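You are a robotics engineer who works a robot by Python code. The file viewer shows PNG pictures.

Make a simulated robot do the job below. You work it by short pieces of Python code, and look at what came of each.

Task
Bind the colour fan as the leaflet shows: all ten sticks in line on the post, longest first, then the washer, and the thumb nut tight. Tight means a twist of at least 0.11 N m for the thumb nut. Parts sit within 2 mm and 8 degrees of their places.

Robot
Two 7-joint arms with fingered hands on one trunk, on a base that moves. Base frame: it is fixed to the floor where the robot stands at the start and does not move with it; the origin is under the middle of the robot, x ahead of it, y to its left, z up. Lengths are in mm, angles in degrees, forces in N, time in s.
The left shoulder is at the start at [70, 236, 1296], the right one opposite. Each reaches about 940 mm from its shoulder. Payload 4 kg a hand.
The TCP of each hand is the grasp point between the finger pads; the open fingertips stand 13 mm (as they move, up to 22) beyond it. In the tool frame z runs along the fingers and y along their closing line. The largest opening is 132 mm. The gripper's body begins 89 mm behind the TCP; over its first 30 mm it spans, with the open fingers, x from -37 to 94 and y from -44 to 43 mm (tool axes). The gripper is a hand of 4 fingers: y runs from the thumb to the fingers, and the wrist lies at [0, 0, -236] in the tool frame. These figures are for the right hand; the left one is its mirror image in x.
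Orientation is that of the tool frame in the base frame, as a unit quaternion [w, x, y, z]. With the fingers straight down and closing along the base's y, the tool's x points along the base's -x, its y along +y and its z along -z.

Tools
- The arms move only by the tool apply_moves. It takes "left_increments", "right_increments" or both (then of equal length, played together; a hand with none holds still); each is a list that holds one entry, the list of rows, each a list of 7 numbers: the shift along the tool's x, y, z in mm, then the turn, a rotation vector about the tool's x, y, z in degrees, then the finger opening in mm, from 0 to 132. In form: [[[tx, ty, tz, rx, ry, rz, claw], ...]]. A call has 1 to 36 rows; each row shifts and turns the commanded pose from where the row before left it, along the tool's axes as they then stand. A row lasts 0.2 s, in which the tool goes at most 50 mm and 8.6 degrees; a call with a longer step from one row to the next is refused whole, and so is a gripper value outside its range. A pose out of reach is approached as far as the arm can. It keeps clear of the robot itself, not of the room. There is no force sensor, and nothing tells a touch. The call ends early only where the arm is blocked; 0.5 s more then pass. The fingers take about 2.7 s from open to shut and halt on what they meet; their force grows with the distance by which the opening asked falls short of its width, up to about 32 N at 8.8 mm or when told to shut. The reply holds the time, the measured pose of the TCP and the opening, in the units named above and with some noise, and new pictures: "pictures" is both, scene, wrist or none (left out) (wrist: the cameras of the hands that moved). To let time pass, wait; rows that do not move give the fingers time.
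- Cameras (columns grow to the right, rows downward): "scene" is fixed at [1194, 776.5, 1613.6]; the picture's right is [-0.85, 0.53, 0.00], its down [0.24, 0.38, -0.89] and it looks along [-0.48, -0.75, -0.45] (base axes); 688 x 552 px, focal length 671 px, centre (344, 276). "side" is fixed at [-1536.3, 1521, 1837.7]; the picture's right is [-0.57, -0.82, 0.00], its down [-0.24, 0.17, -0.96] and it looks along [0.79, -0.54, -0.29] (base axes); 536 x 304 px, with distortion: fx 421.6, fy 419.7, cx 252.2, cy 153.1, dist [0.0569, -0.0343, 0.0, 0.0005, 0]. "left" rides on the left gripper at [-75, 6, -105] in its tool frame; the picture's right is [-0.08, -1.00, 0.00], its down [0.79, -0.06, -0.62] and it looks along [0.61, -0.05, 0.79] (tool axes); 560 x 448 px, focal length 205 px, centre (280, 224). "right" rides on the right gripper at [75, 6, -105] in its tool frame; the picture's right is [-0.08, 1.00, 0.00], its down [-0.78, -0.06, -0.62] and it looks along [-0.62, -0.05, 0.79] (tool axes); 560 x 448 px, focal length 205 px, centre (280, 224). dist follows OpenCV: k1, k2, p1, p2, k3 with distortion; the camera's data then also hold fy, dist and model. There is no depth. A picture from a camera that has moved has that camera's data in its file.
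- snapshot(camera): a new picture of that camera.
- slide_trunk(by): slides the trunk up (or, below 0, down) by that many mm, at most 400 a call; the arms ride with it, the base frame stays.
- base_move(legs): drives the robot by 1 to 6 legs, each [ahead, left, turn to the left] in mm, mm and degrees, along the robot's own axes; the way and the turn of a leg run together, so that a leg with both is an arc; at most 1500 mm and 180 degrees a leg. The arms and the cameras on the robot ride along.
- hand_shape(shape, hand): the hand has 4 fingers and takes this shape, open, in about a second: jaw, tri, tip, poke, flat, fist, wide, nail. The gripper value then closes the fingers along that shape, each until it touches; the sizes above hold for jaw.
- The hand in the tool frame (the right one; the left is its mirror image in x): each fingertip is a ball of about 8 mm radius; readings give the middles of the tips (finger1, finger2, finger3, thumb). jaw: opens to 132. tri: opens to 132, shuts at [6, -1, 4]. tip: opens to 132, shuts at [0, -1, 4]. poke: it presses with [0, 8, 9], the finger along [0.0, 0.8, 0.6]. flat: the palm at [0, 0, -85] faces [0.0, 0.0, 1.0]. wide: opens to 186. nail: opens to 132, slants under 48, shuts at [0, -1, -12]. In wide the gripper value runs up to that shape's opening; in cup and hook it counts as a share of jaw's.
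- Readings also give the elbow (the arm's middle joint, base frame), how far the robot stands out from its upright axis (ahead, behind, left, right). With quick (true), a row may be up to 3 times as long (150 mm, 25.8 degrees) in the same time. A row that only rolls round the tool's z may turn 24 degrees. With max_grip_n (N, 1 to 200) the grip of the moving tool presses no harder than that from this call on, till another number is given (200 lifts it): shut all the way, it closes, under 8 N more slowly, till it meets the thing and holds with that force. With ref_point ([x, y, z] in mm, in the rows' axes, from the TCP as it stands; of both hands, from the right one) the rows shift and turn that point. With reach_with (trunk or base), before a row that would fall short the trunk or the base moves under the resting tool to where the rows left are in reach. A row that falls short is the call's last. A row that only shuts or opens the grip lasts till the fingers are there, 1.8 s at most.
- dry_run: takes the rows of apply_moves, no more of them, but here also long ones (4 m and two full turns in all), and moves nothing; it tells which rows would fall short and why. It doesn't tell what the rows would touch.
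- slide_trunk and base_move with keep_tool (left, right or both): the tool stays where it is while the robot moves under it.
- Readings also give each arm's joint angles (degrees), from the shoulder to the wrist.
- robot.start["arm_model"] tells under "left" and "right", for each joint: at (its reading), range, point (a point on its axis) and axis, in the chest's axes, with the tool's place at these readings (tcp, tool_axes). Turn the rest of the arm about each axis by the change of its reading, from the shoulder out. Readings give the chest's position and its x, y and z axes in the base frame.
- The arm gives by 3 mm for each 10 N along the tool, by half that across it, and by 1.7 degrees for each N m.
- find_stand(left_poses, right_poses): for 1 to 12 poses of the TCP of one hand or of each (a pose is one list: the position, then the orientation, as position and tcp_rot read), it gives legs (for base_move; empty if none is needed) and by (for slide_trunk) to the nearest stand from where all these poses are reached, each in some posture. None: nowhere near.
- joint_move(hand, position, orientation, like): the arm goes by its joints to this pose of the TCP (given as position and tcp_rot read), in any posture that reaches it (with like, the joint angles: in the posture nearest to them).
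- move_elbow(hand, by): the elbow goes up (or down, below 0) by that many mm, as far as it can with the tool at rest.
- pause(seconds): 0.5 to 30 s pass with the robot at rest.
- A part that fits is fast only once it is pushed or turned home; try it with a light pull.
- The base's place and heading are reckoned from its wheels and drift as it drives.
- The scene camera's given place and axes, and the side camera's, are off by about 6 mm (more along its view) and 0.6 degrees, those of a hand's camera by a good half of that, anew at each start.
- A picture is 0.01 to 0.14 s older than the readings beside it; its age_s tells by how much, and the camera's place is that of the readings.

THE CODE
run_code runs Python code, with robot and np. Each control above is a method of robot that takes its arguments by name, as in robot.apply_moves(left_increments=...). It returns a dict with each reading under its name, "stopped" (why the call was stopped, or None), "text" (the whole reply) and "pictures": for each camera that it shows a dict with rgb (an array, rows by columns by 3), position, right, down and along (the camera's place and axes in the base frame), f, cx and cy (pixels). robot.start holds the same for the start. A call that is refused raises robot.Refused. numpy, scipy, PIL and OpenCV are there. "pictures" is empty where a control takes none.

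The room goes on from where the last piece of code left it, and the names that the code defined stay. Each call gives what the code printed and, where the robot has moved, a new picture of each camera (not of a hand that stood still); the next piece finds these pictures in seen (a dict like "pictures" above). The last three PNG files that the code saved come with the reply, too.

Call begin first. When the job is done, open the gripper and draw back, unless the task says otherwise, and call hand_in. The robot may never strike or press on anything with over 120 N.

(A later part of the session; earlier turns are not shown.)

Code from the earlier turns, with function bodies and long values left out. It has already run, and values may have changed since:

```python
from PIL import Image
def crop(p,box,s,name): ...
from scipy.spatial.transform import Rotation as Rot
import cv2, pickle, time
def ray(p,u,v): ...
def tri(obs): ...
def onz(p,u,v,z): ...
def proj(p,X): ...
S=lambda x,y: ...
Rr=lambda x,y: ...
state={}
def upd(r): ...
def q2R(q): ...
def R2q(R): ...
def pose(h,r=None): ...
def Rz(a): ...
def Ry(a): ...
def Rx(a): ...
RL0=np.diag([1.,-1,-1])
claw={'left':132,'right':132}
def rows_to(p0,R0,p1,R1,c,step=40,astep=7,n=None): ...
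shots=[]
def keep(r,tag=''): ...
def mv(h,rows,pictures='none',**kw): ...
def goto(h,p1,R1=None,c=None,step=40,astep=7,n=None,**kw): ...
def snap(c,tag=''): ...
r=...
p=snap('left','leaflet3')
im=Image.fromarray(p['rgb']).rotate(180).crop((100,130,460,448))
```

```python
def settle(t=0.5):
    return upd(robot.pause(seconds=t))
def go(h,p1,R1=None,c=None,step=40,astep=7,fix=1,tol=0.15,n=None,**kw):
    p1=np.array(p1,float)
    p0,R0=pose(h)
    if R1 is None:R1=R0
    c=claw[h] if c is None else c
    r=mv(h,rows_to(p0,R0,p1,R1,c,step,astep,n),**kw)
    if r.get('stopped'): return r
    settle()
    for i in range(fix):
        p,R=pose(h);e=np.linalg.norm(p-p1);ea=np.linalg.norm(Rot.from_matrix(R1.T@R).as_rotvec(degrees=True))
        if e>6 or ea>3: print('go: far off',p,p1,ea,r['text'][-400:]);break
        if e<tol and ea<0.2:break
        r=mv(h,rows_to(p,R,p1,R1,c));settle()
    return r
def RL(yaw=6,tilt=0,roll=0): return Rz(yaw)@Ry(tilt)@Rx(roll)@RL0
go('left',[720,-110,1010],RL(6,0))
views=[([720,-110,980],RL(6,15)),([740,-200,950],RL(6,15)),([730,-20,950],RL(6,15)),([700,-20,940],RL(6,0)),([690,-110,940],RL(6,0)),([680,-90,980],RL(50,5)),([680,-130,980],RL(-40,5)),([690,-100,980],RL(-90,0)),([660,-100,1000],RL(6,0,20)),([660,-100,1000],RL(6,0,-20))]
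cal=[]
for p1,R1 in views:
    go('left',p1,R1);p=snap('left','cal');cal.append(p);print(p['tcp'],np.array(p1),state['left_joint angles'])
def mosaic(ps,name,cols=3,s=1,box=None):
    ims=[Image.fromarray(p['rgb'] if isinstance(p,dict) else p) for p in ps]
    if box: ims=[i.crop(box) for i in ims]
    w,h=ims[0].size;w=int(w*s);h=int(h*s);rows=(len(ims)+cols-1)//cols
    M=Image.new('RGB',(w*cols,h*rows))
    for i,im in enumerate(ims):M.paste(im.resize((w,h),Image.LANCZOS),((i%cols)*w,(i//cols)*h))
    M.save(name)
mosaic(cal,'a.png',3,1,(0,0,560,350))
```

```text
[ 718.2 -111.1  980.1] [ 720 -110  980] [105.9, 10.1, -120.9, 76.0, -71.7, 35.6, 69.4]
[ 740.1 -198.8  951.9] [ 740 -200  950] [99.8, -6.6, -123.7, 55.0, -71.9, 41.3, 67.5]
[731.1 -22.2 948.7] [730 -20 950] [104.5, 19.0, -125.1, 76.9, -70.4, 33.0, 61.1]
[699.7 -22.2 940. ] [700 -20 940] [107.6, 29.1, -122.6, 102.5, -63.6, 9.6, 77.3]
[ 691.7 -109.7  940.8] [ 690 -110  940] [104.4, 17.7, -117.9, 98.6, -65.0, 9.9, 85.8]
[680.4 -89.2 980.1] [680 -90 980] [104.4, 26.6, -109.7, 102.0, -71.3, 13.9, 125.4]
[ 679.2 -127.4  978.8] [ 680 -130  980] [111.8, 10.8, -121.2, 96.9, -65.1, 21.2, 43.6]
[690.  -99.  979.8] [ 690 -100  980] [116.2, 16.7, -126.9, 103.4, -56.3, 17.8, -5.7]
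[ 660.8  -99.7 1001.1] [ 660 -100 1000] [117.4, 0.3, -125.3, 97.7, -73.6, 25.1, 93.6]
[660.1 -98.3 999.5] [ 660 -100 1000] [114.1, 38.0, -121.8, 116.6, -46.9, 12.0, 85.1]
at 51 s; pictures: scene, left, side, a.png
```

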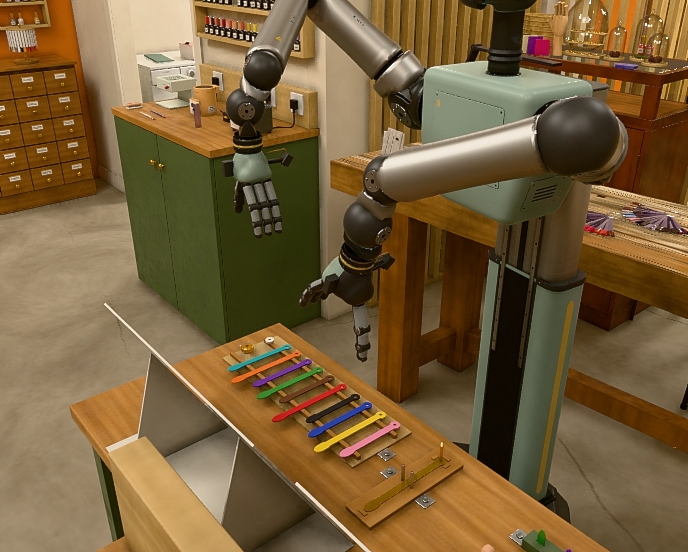

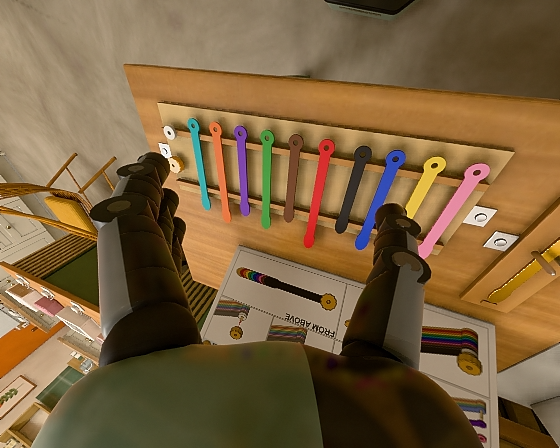

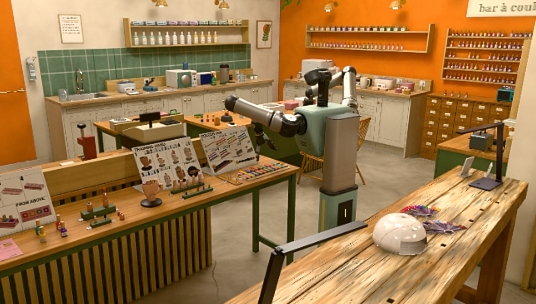

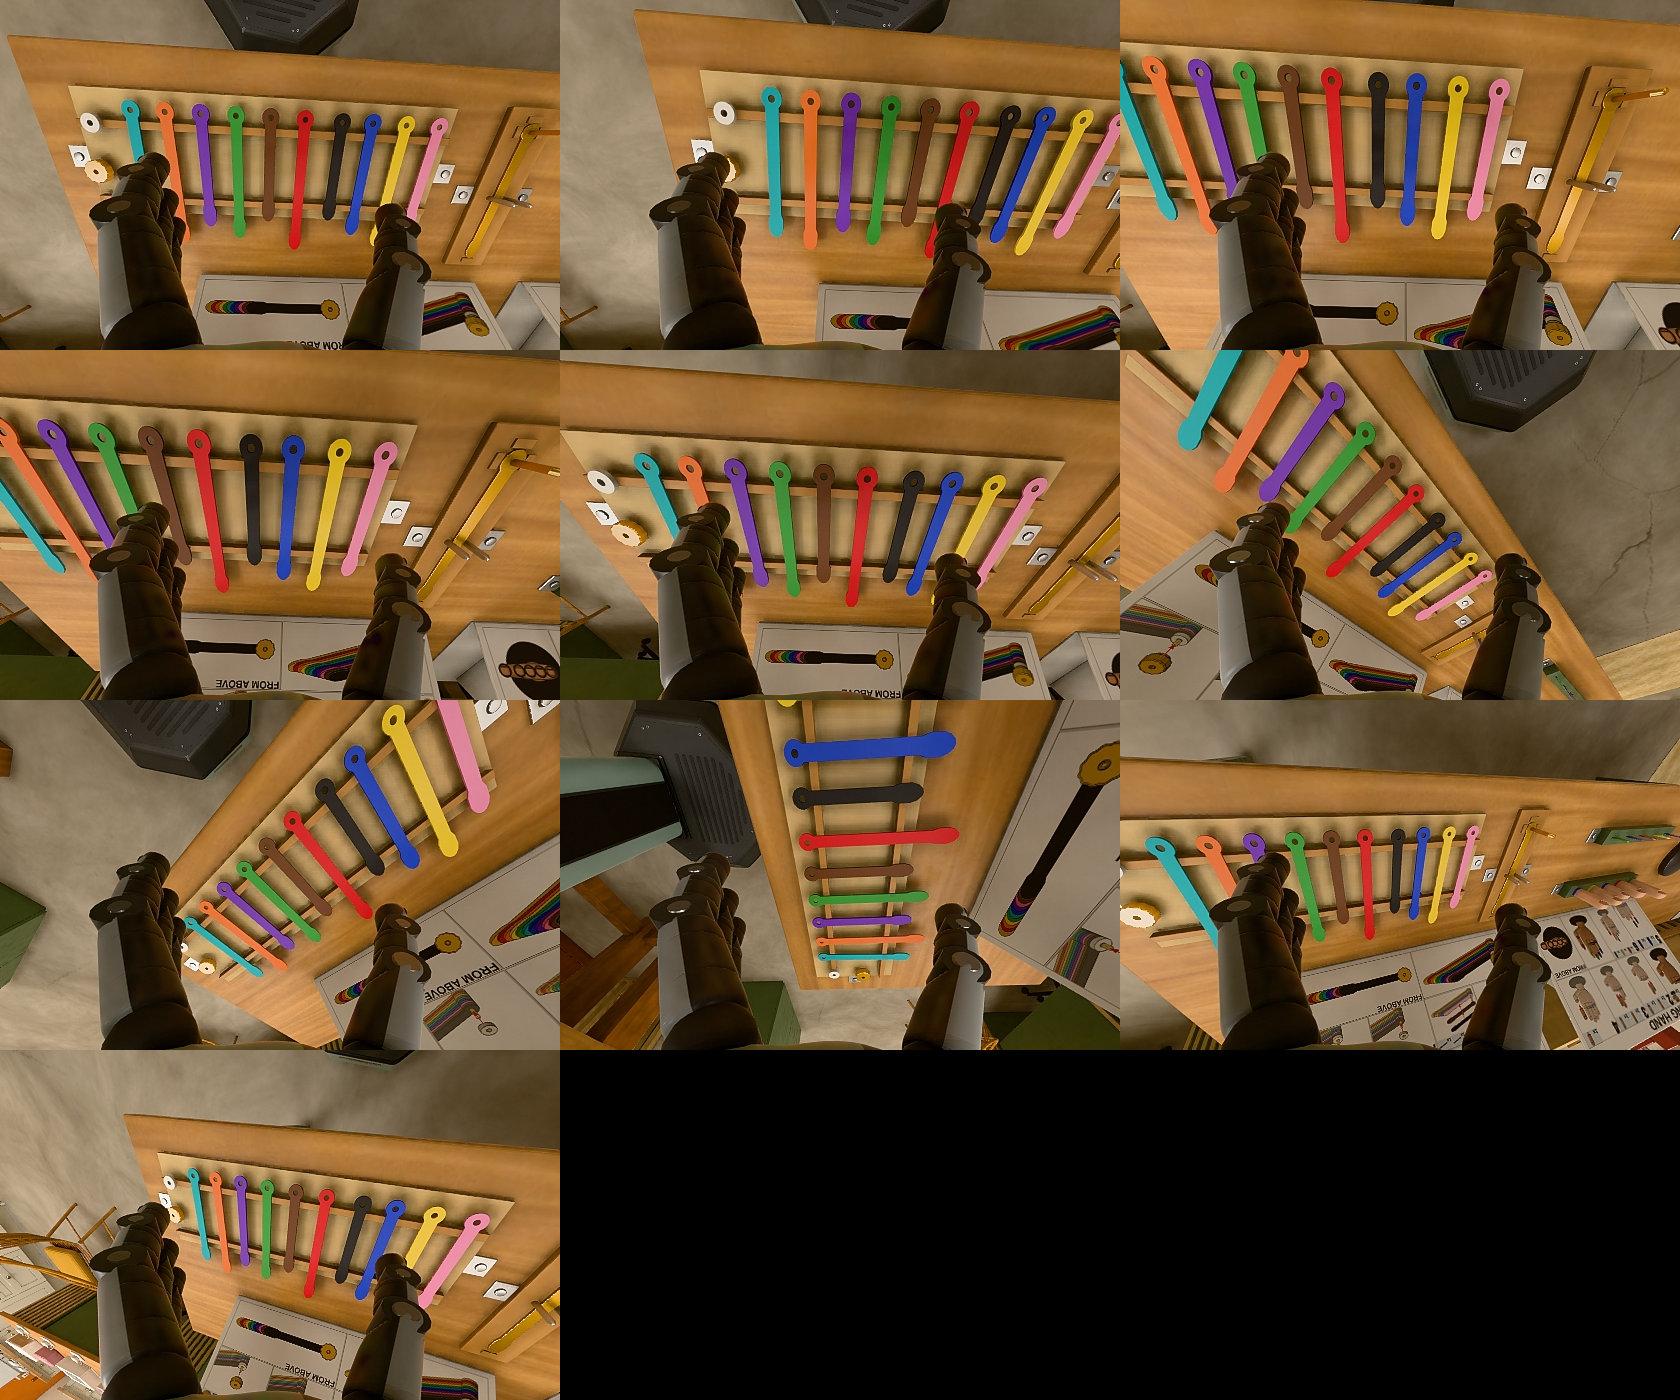

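```python
go('left',[660,60,980],RL(6,0),fix=0)
def rel(h,d,rv=(0,0,0),c=None,n=1,**kw):
    p,R=pose(h)
    row=[float(x) for x in list(R.T@np.array(d,float)/n)+list(R.T@np.array(rv,float)/n)]+[float(claw[h] if c is None else c)]
    return mv(h,[row]*n,**kw)
print(pose('left')[0],state['chest position'])
for d in [(0,0,0),(0,0,0),(1,0,0),(1,0,0),(1,0,0),(-1,0,0),(-1,0,0),(0,1,0),(0,1,0),(0,-1,0),(0,-1,0),(0,0,-1),(0,0,-1),(0,0,1),(0,0.3,0),(0,0.3,0),(0,0,-20),(0,0,20)]:
    p0=pose('left')[0];r=rel('left',d);p1=pose('left')[0];t=r['time_s'];settle();p2=pose('left')[0]
    print(d,t,p1-p0,p2-p0,state['chest position'],state['left_joint angles'])
```

```text
[662.5  58.8 978.5] [178.8, -184.9, 1295.5]
(0, 0, 0) 54.0 [ 0.  -0.1  0. ] [0. 0. 0.] [178.9, -185.0, 1295.5] [115.8, 44.0, -125.6, 113.9, -66.8, 9.8, 72.2]
(0, 0, 0) 54.8 [0. 0. 0.] [0. 0. 0.] [178.9, -185.0, 1295.5] [115.8, 44.0, -125.6, 113.9, -66.8, 9.8, 72.2]
(1, 0, 0) 56.0 [0.3 1.1 2.3] [0.3 0.9 2.2] [178.8, -185.0, 1295.5] [115.8, 43.9, -125.6, 113.7, -66.8, 9.9, 72.1]
(1, 0, 0) 57.0 [ 1.6 -0.1 -0.8] [ 1.5 -0.1 -0.8] [178.9, -185.0, 1295.5] [115.7, 43.8, -125.5, 113.5, -66.8, 10.0, 72.0]
(1, 0, 0) 57.8 [0.1 0.  0. ] [0.1 0.  0. ] [178.9, -185.0, 1295.5] [115.7, 43.8, -125.5, 113.5, -66.8, 10.0, 72.0]
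(-1, 0, 0) 58.8 [-2.1 -1.5 -1.2] [-2.1 -1.5 -1.2] [178.9, -185.0, 1295.5] [115.6, 43.8, -125.6, 113.5, -66.7, 9.9, 72.0]
(-1, 0, 0) 60.0 [ 0.  -0.1  1.8] [ 0.2 -0.2  1.7] [178.8, -185.0, 1295.5] [115.7, 43.9, -125.5, 113.7, -66.9, 9.9, 72.2]
(0, 1, 0) 60.9 [-0.5  1.5 -1.1] [-0.5  1.5 -1.2] [178.9, -185.0, 1295.5] [115.7, 44.1, -125.5, 113.8, -66.8, 9.8, 72.1]
(0, 1, 0) 61.8 [-0.1  0.7  1. ] [0.  0.8 1. ] [178.9, -185.0, 1295.5] [115.7, 44.1, -125.6, 113.8, -66.9, 9.8, 71.9]
(0, -1, 0) 62.6 [0.  0.  0.1] [ 0.  -0.1  0. ] [178.9, -185.0, 1295.5] [115.7, 44.1, -125.6, 113.8, -66.9, 9.8, 71.9]
(0, -1, 0) 63.5 [ 1.6 -1.7  0.2] [ 1.5 -1.7  0.1] [178.9, -185.0, 1295.5] [115.7, 43.9, -125.4, 113.8, -66.9, 9.8, 72.2]
(0, 0, -1) 64.4 [-2.2  0.6 -1.5] [-2.5  0.3 -1.4] [178.9, -185.0, 1295.5] [115.6, 43.9, -125.4, 113.8, -66.8, 9.7, 72.3]
(0, 0, -1) 65.4 [ 1.3 -1.  -1.9] [ 1.2 -1.1 -2. ] [178.9, -185.0, 1295.5] [115.5, 43.9, -125.4, 113.9, -66.8, 9.6, 72.4]
(0, 0, 1) 66.4 [-1.1  1.5  2.5] [-1.2  1.5  2.5] [178.9, -185.0, 1295.5] [115.6, 44.0, -125.4, 113.9, -66.9, 9.7, 72.2]
(0, 0.3, 0) 67.2 [ 0.   0.  -0.1] [ 0.   0.  -0.1] [178.9, -185.0, 1295.5] [115.6, 44.0, -125.4, 113.9, -66.9, 9.7, 72.2]
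(0, 0.3, 0) 68.2 [0.3 0.5 0.2] [ 0.7  0.  -0.9] [178.9, -185.0, 1295.5] [115.6, 44.0, -125.4, 113.8, -66.9, 9.8, 72.1]
(0, 0, -20) 69.3 [  0.8  -1.1 -17.7] [  2.2   0.8 -16.9] [179.3, -184.9, 1297.4] [113.2, 43.7, -125.8, 112.9, -65.5, 7.8, 71.7]
(0, 0, 20) 70.5 [-1.9  0.  18.1] [-2.1 -0.3 17.9] [179.2, -184.9, 1297.4] [115.1, 44.2, -124.8, 113.6, -67.4, 9.6, 71.9]
at 71 s; pictures: scene, left, side
```

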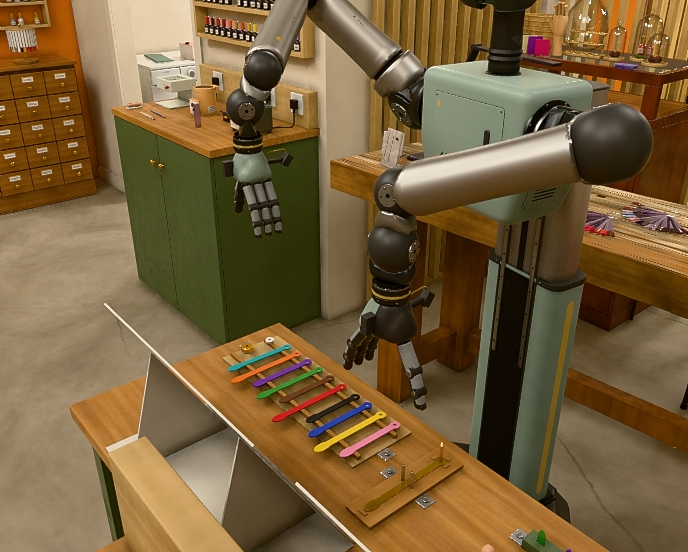

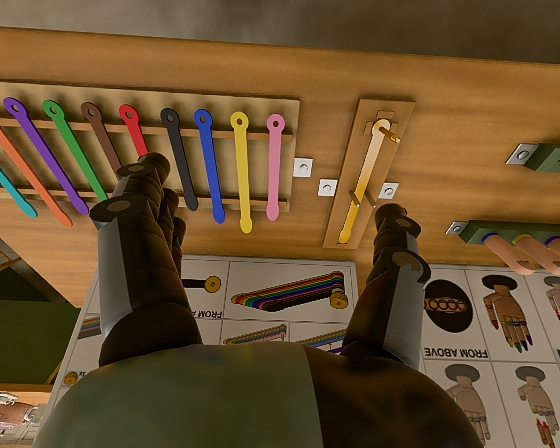

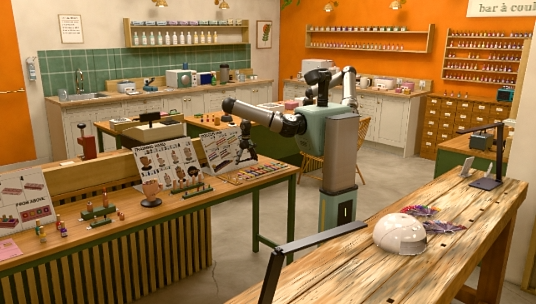

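```python
def rect(p,x0,x1,y0,y1,z,res=0.25):
    # image rows: x decreasing downward (far at top); columns: y decreasing to right
    xs=np.arange(x1,x0,-res);ys=np.arange(y1,y0,-res)
    X,Y=np.meshgrid(xs,ys,indexing='ij')
    uv=proj(p,np.stack([X,Y,np.full_like(X,z)],-1)).astype(np.float32)
    return cv2.remap(p['rgb'],uv[...,0]-OFF,uv[...,1]-OFF,cv2.INTER_CUBIC)
OFF=0.5
ims=[rect(cal[i],600,850,-340,200,866,0.35) for i in (1,2)]
Image.fromarray(np.vstack(ims)).save('a.png')
for p in cal[:4]:
    print(p['R'].T@(p['position']-p['tcp']),p['R'].T@p['right'],p['R'].T@p['along'])
print(cal[0]['position'],cal[0]['tcp'],repr(cal[0]['right']),cal[0].keys())
np.set_printoptions(precision=4,suppress=True);print(cal[0]['right'],cal[0]['position']);np.set_printoptions(precision=2,suppress=True,linewidth=160)
```

```text
[ -73.5     7.55 -104.48] [-0.08 -1.    0.  ] [ 0.61 -0.05  0.79]
[ -73.91    7.16 -103.13] [-0.08 -1.    0.  ] [ 0.62 -0.05  0.79]
[ -74.62    7.1  -104.13] [-0.08 -1.   -0.  ] [ 0.61 -0.05  0.79]
[ -72.46    6.94 -105.39] [-0.08 -1.   -0.  ] [ 0.61 -0.05  0.79]
[ 674.9 -123.3 1099.9] [ 718.2 -111.1  980.1] array([-0.17,  0.98,  0.02]) dict_keys(['position', 'right', 'down', 'along', 'f', 'cx', 'cy', 'age_s', 'rgb', 'tcp', 'R', 'cam', 'tag'])
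[-0.173   0.9847  0.0214] [ 674.9 -123.3 1099.9]
at 71 s; pictures: a.png
```

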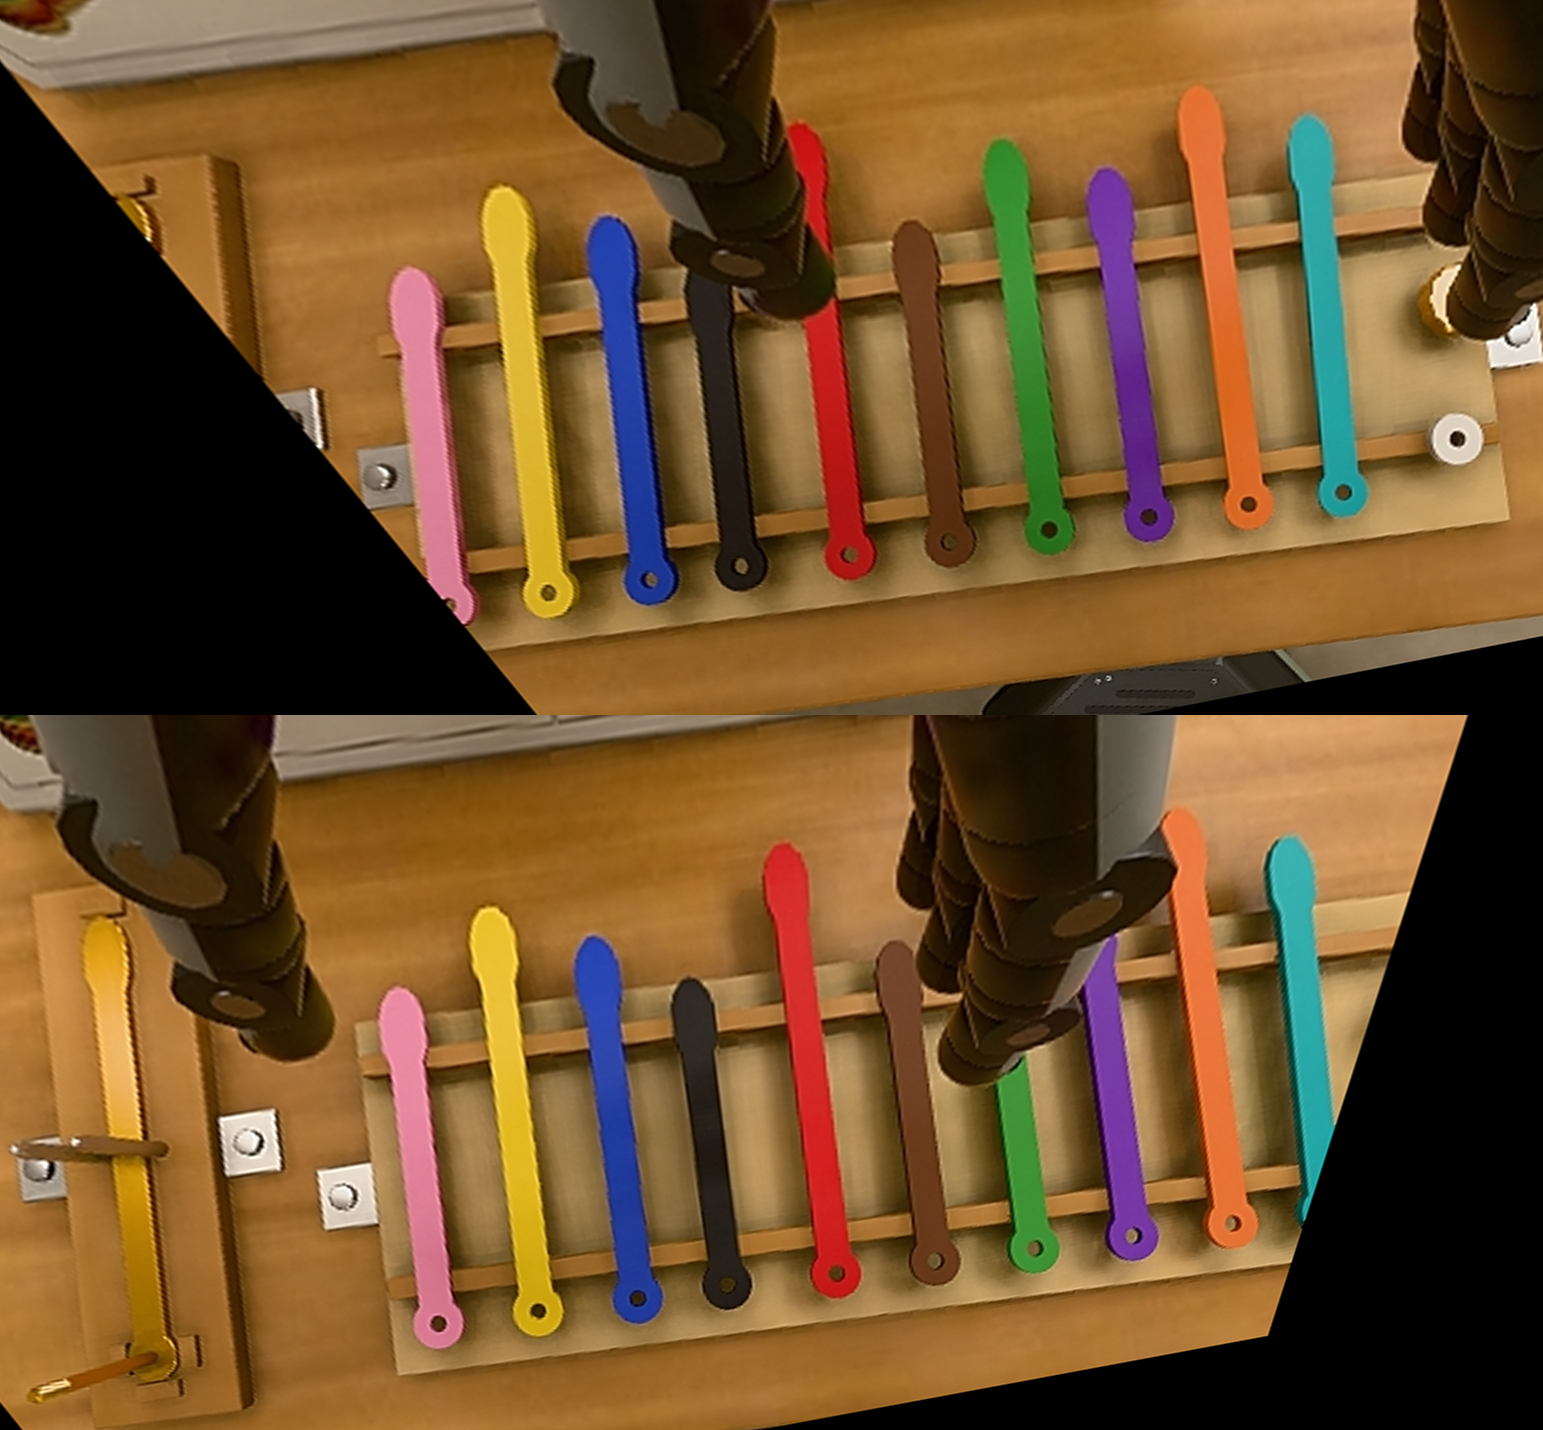

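```python
test=[snap('left','t')]
cmds=[(1,0,0),(1,0,0),(1,0,0),(-1,0,0),(0,1,0),(0,1,0),(0,-1,0),(0,0.3,0),(0,0.3,0),(0.3,0,0),(0,0,-1),(0,0,-1),(0,0,0)]
def shift(a,b):
    A=cv2.cvtColor(rect(a,620,720,-70,70,865,0.25),cv2.COLOR_RGB2GRAY).astype(np.float32)
    bb=dict(a);bb['rgb']=b['rgb']
    B=cv2.cvtColor(rect(bb,620,720,-70,70,865,0.25),cv2.COLOR_RGB2GRAY).astype(np.float32)
    W=np.eye(2,3,dtype=np.float32)
    cc,W=cv2.findTransformECC(A,B,W,cv2.MOTION_AFFINE,(3,100,1e-6),None,5)
    c=np.array([A.shape[1]/2,A.shape[0]/2,1]);d=W@c-c[:2]
    return np.array([d[1],d[0]])*0.25,(np.sqrt(np.linalg.det(W[:,:2]))-1)*215
for d in cmds:
    rel('left',d);settle();p=snap('left','t');q=test[-1];test.append(p)
    s,z=shift(q,p)
    print(d,'tcp',p['tcp']-q['tcp'],'cam',p['position']-q['position'],'img',s,round(-z,2),'rot',Rot.from_matrix(np.stack([p['right'],p['down'],p['along']],1)@np.stack([q['right'],q['down'],q['along']],1).T).as_rotvec(degrees=True))
```

```text
(1, 0, 0) tcp [2.2 0.5 0.2] cam [ 1.6 -0.3  0.3] img [0.88 0.03] -0.48 rot [ 0.03 -0.03 -0.09]
(1, 0, 0) tcp [ 1.9 -0.9 -0.5] cam [ 1.3  1.7 -1.2] img [1.13 0.19] -1.73 rot [-0.05  0.02  0.01]
(1, 0, 0) tcp [ 0.2 -1.  -0.8] cam [ 0.2 -1.6  0.4] img [ 0.56 -0.83] -0.4 rot [-0.    0.04  0.06]
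(-1, 0, 0) tcp [ 1.  -0.4 -0.3] cam [ 1.  -1.3 -0.2] img [-1.22  0.35] -0.15 rot [ 0.12  0.05 -0.03]
(0, 1, 0) tcp [-1.   1.7 -1. ] cam [-0.4  2.5  0.3] img [0.26 0.55] -0.04 rot [-0.12  0.01 -0.05]
(0, 1, 0) tcp [-1.4  2.2  2. ] cam [-2.8  2.1 -1.2] img [-0.76  1.51] 0.45 rot [ 0.09 -0.08  0.07]
(0, -1, 0) tcp [-0.6 -1.3 -1. ] cam [ 0.7 -1.8  1.1] img [-0.44 -0.07] -0.22 rot [-0.04 -0.01 -0.09]
(0, 0.3, 0) tcp [0.1 0.  0.1] cam [0.  0.1 0.1] img [ 0.06 -0.  ] 0.02 rot [-0.01 -0.    0.01]
(0, 0.3, 0) tcp [0.8 1.5 0. ] cam [0.5 0.8 0.7] img [ 0.63 -0.01] 0.23 rot [-0.04 -0.03  0.07]
(0.3, 0, 0) tcp [0. 0. 0.] cam [-0.1  0.   0. ] img [-0.02  0.  ] 0.0 rot [-0.01  0.   -0.  ]
(0, 0, -1) tcp [-1.1 -1.6  0.1] cam [ 0.4 -0.2 -1.3] img [-0.43 -0.08] -0.25 rot [ 0.02  0.03 -0.05]
(0, 0, -1) tcp [-0.3 -0.4 -1.7] cam [-1.2 -0.1 -1.1] img [-0.57 -0.45] 0.12 rot [-0.    0.12  0.07]
(0, 0, 0) tcp [0. 0. 0.] cam [0. 0. 0.] img [-0.02  0.02] -0.02 rot [-0.    0.01  0.  ]
at 84 s; pictures: scene, side
```

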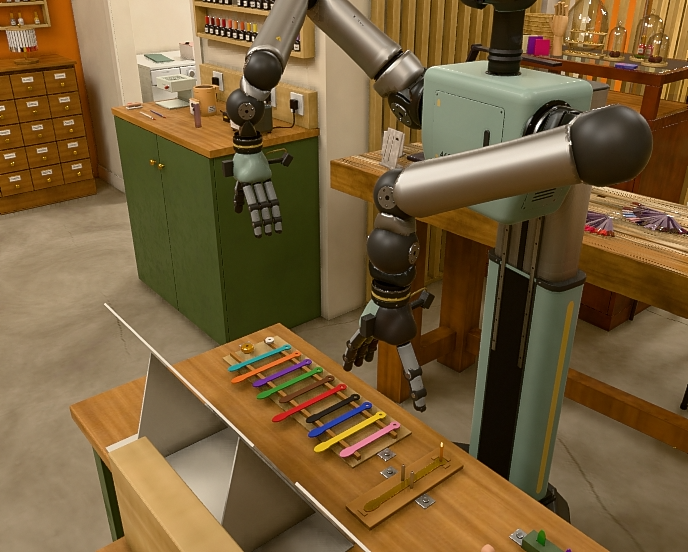

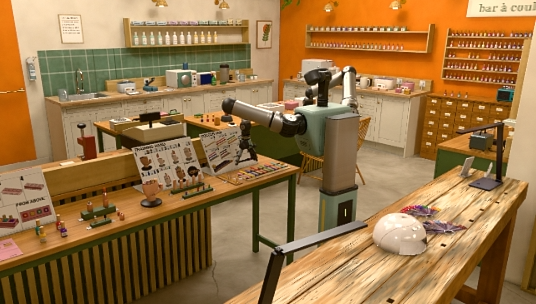

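```python
jig=[]
views=[([690,120,950],RL(6,10)),([670,160,930],RL(6,0)),([690,165,935],RL(6,20)),([660,160,945],RL(6,-25)),([650,180,940],RL(45,0)),([660,140,940],RL(-45,0)),([660,130,940],RL(-90,0)),([660,170,940],RL(80,0))]
for p1,R1 in views:
    go('left',p1,R1,fix=0);p=snap('left','jig');jig.append(p);print(p['tcp'],np.array(p1),state['left_joint angles'])
mosaic(jig,'a.png',3,1,(0,0,560,350))
```

```text
[692.  119.5 953.3] [690 120 950] [111.9, 41.0, -130.7, 94.1, -68.8, 22.4, 54.9]
[670.7 160.2 927.2] [670 160 930] [109.0, 55.0, -127.1, 105.1, -66.8, 5.2, 54.1]
[689.9 167.3 934.9] [690 165 935] [103.9, 38.0, -129.8, 76.1, -78.0, 30.7, 38.0]
[656.9 158.9 945.4] [660 160 945] [108.3, 72.4, -124.2, 128.8, -59.7, -27.5, 56.4]
[651.7 179.8 939.5] [650 180 940] [105.9, 62.2, -118.6, 108.6, -73.7, 2.4, 89.7]
[659.4 140.3 939.4] [660 140 940] [109.6, 54.8, -124.6, 109.5, -69.2, 4.4, 7.7]
[660.  129.9 941.3] [660 130 940] [112.7, 52.8, -128.1, 110.9, -66.9, 5.4, -35.1]
[661.1 169.5 938. ] [660 170 940] [101.4, 60.5, -113.8, 106.7, -75.0, 1.3, 125.7]
at 105 s; pictures: scene, left, side, a.png
```

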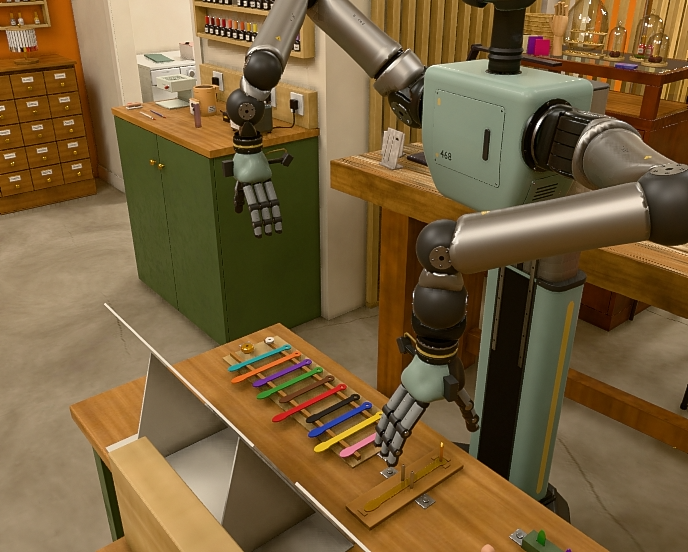

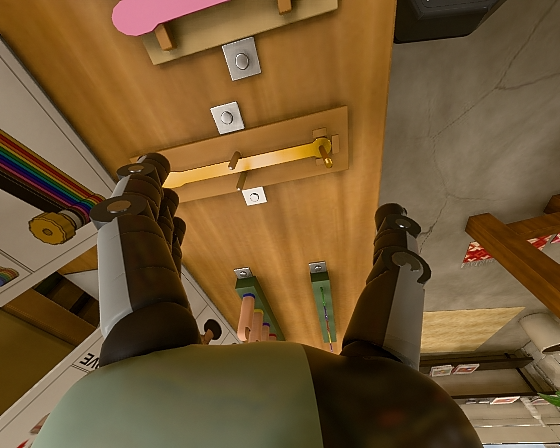

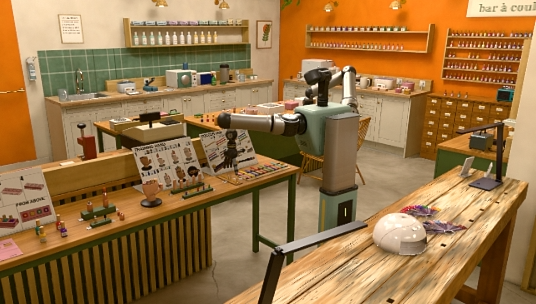

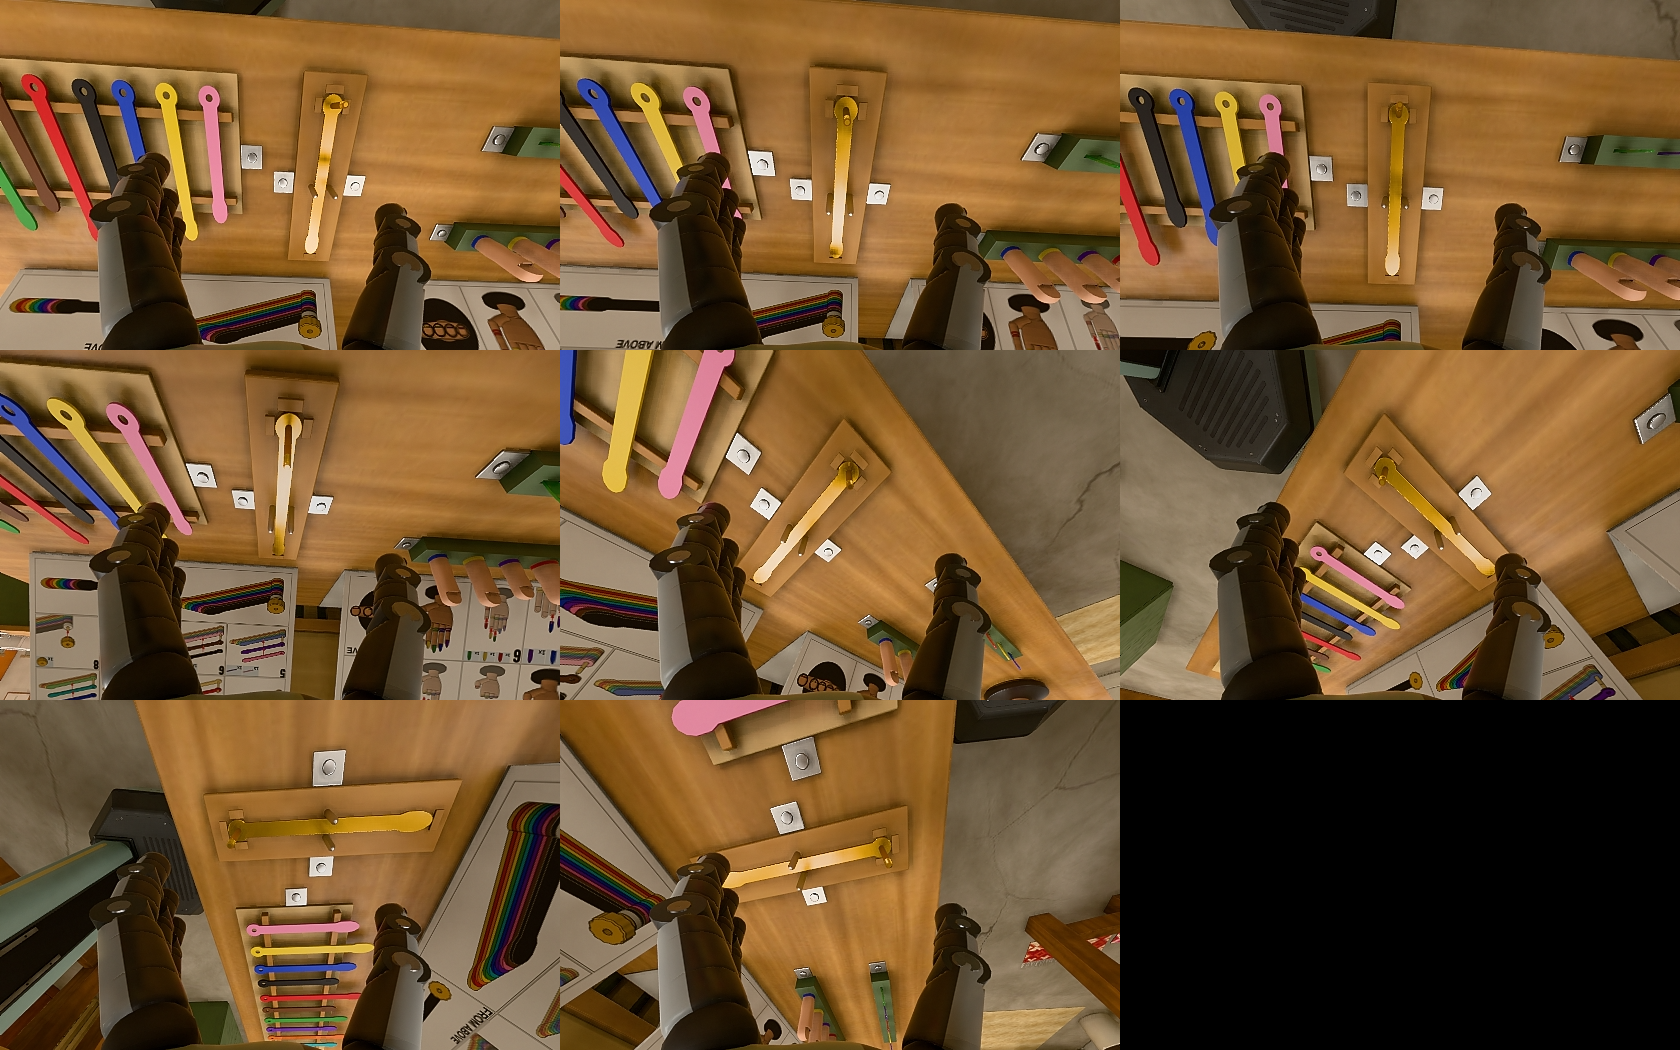

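```python
from scipy.optimize import least_squares
from scipy.ndimage import map_coordinates
allv=cal+jig
st=np.stack([cv2.GaussianBlur(p['rgb'],(0,0),1).astype(np.float32) for p in allv])
med=np.median(st,0);dark=(st.max(-1).min(0))
sd=np.median(np.abs(st-med).sum(-1),0)
fm=np.zeros((448,560),np.uint8)
cv2.fillPoly(fm,[np.array([(138,150),(165,148),(174,165),(168,185),(182,192),(182,215),(190,222),(186,275),(206,340),(338,338),(350,310),(370,265),(372,205),(395,198),(425,222),(424,250),(436,268),(427,290),(424,370),(490,448),(30,448),(95,365),(94,228),(85,210),(112,190),(114,165)])],1)
names=['pink','yellow','blue','black','red','brown','green','purple','orange','teal']
hp=[(438,1323),(538,1310),(637,1298),(727,1285),(836,1273),(935,1261),(1034,1248),(1132,1236),(1232,1223),(1343,493+715+2)]
tp=[(398,988),(490,907),(593,937),(690,979),(785,843),(895,940),(1003,140+717),(1107,168+717),(1197,86+717),(1307,115+717)]
def px2w(u,v): return np.array([850-(v-715)*0.35,200-u*0.35])
ST={}
for n,h,t in zip(names,hp,tp):
    H=px2w(*h);T=px2w(*t);d=T-H
    ST[n]=np.array([H[0],H[1],np.degrees(np.arctan2(d[1],d[0])),np.linalg.norm(d)])
    print(n,ST[n])
def camR(p): return np.stack([p['right'],p['down'],p['along']],1)
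def mkcam(p,Rc,pos):
    q=dict(p);q['right'],q['down'],q['along']=Rc[:,0],Rc[:,1],Rc[:,2];q['position']=pos;return q
def samp(img,uv):
    return np.stack([map_coordinates(img[...,k].astype(np.float32),[uv[...,1]-OFF,uv[...,0]-OFF],order=1,mode='nearest') for k in range(3)],-1)
# outline samples: kind, parameter
OUT=[(0,a) for a in np.radians(np.arange(60,301,15))]+[(1,a) for a in np.radians(np.arange(0,360,30))]+[(2,s) for s in np.linspace(0,1,14)]+[(3,s) for s in np.linspace(0,1,14)]+[(4,a) for a in np.radians(np.arange(-100,101,12.5))]
OK_=np.array([o[0] for o in OUT]);OP=np.array([o[1] for o in OUT])
def outline(L,sh):
    Rh,rh,w,a,b,t=sh
    P_=np.zeros((len(OUT),2));N=np.zeros((len(OUT),2));c,s=np.cos(OP),np.sin(OP)
    m=OK_==0;P_[m]=Rh*np.c_[c,s][m];N[m]=np.c_[c,s][m]
    m=OK_==1;P_[m]=rh*np.c_[c,s][m];N[m]=-np.c_[c,s][m]
    for k,sg in((2,1),(3,-1)):
        m=OK_==k;P_[m]=np.c_[11+OP*(L-34-11),0*OP+sg*w][m];N[m]=[0,sg]
    m=OK_==4;P_[m]=np.c_[L-b+b*c,a*s][m];n=np.c_[c/b,s/a][m];N[m]=n/np.linalg.norm(n,axis=1)[:,None]
    return P_,N
def stick3d(p,org,Rm,L,sh):
    # org: middle of the hole at half thickness; Rm: axes of the stick. Gives silhouette points and normals.
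    P_,N=outline(L,sh)
    X=org+P_@Rm[:,:2].T;Nw=N@Rm[:,:2].T
    facing=((p['position']-X)*Nw).sum(1)>0
    up=Rm[:,2]*np.sign((p['position']-org)@Rm[:,2])
    X=X+np.where(facing,-1,1)[:,None]*up*sh[5]/2
    return X,Nw,np.cross(Rm[:,2],Nw)
def imgnorm(p,X,Nw,T):
    uv=proj(p,X);t=proj(p,X+0.1*T)-uv;n=np.c_[t[:,1],-t[:,0]];n/=np.linalg.norm(n,axis=1)[:,None]
    n*=np.sign(((proj(p,X+0.1*Nw)-uv)*n).sum(1))[:,None]
    return uv,n
def chroma(c):
    c=c+12.;s=c.sum(-1,keepdims=True)
    return np.concatenate([c/s*600,np.log(s)*25],-1)
def edges(img,uv,n,col,rng,mask=None,minc=22):
    ss=np.arange(-rng-1.5,rng+1.51,0.25)
    pts=uv[:,None]+n[:,None]*ss[None,:,None]
    C=samp(img,pts);F=chroma(C);f0=chroma(np.array(col,float))
    D=np.linalg.norm(F-f0,axis=-1)
    G=D[:,8:]-D[:,:-8];sg=ss[4:-4]
    G=G-0.5*D[:,:-8]
    k=G.argmax(1);obs=np.zeros_like(uv);ok=np.zeros(len(uv),bool)
    for i in range(len(uv)):
        j=k[i]+4;a=max(j-6,0);b=min(j+6,len(ss)-1)
        ci,co=C[i,a],C[i,b];
        if D[i,b]-D[i,a]<minc or D[i,a]>70:continue
        # mixing share from the chroma distance
        lo,hi=D[i,a:j+1].min(),D[i,b]
        al=np.clip((D[i,a:b+1]-lo)/(hi-lo),0,1)
        s=ss[b]+0.125-al.sum()*0.25
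        obs[i]=uv[i]+n[i]*s;u,v=obs[i]
        ok[i]=4<u<556 and 4<v<444 and (mask is None or not mask[int(v),int(u)])
    return obs,ok
COL={}
SH=np.array([8.7,3.1,6.0,8.0,15.,2.5]);ZS=865.
for n in names:
    x,y,a,L=ST[n];pts=np.array([[x,y,866]])+np.arange(12,40,2)[:,None]*Rz(a)[:,0]
    COL[n]=np.median(samp(cal[1 if n!='pink' else 2]['rgb'],proj(cal[1 if n!='pink' else 2],pts)),0)
print(COL)
def draw(p,pts,box,s,name=None,cols=None):
    im=np.array(Image.fromarray(p['rgb']).crop(box).resize((int((box[2]-box[0])*s),int((box[3]-box[1])*s)),Image.BICUBIC))
    for k,ps in enumerate(pts):
        for u,v in np.array(ps).reshape(-1,2):
            if np.isfinite(u) and abs(u)<2000 and abs(v)<2000: cv2.circle(im,(int(round((u-box[0])*s*4-2)),int(round((v-box[1])*s*4-2))),6,[(0,255,0),(255,255,255),(0,255,255),(255,0,255)][k%4],-1,cv2.LINE_AA,2)
    if name:Image.fromarray(im).save(name)
    return im
p=cal[2];a_=[];b_=[]
for n in names:
    x,y,a,L=ST[n];X,Nw,T=stick3d(p,np.array([x,y,ZS]),Rz(a),L,SH);uv,nn=imgnorm(p,X,Nw,T);o,ok=edges(p['rgb'],uv,nn,COL[n],2.5,fm);a_.append(uv);b_.append(o[ok])
draw(p,[np.vstack(b_)],(100,40,420,260),5,'a.png');
```

```text
pink [637.2   46.7    6.81 118.08]
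yellow [641.75  11.7    6.79 142.05]
blue [645.95 -22.95   6.95 127.29]
black [650.5  -54.45   6.89 107.88]
red [654.7  -92.6    6.76 151.55]
brown [ 658.9  -127.25    7.1   113.22]
green [ 663.45 -161.9     4.53  137.28]
purple [ 667.65 -196.2     4.07  123.16]
orange [ 672.2  -231.2     4.76  147.51]
teal [ 676.75 -270.05    5.44  132.9 ]
{'pink': array([212.72, 117.4 , 140.27], dtype=float32), 'yellow': array([216.84, 177.  ,  40.44], dtype=float32), 'blue': array([ 31.45,  51.75, 139.03], dtype=float32), 'black': array([31.18, 20.15,  8.22], dtype=float32), 'red': array([164.47,  24.97,  13.97], dtype=float32), 'brown': array([83.94, 46.25, 11.36], dtype=float32), 'green': array([ 49.46, 117.25,  34.12], dtype=float32), 'purple': array([ 89.58,  36.5 , 118.07], dtype=float32), 'orange': array([215.16, 107.43,  39.1 ], dtype=float32), 'teal': array([ 34.99, 161.8 , 161.94], dtype=float32)}
at 105 s; pictures: a.png
```

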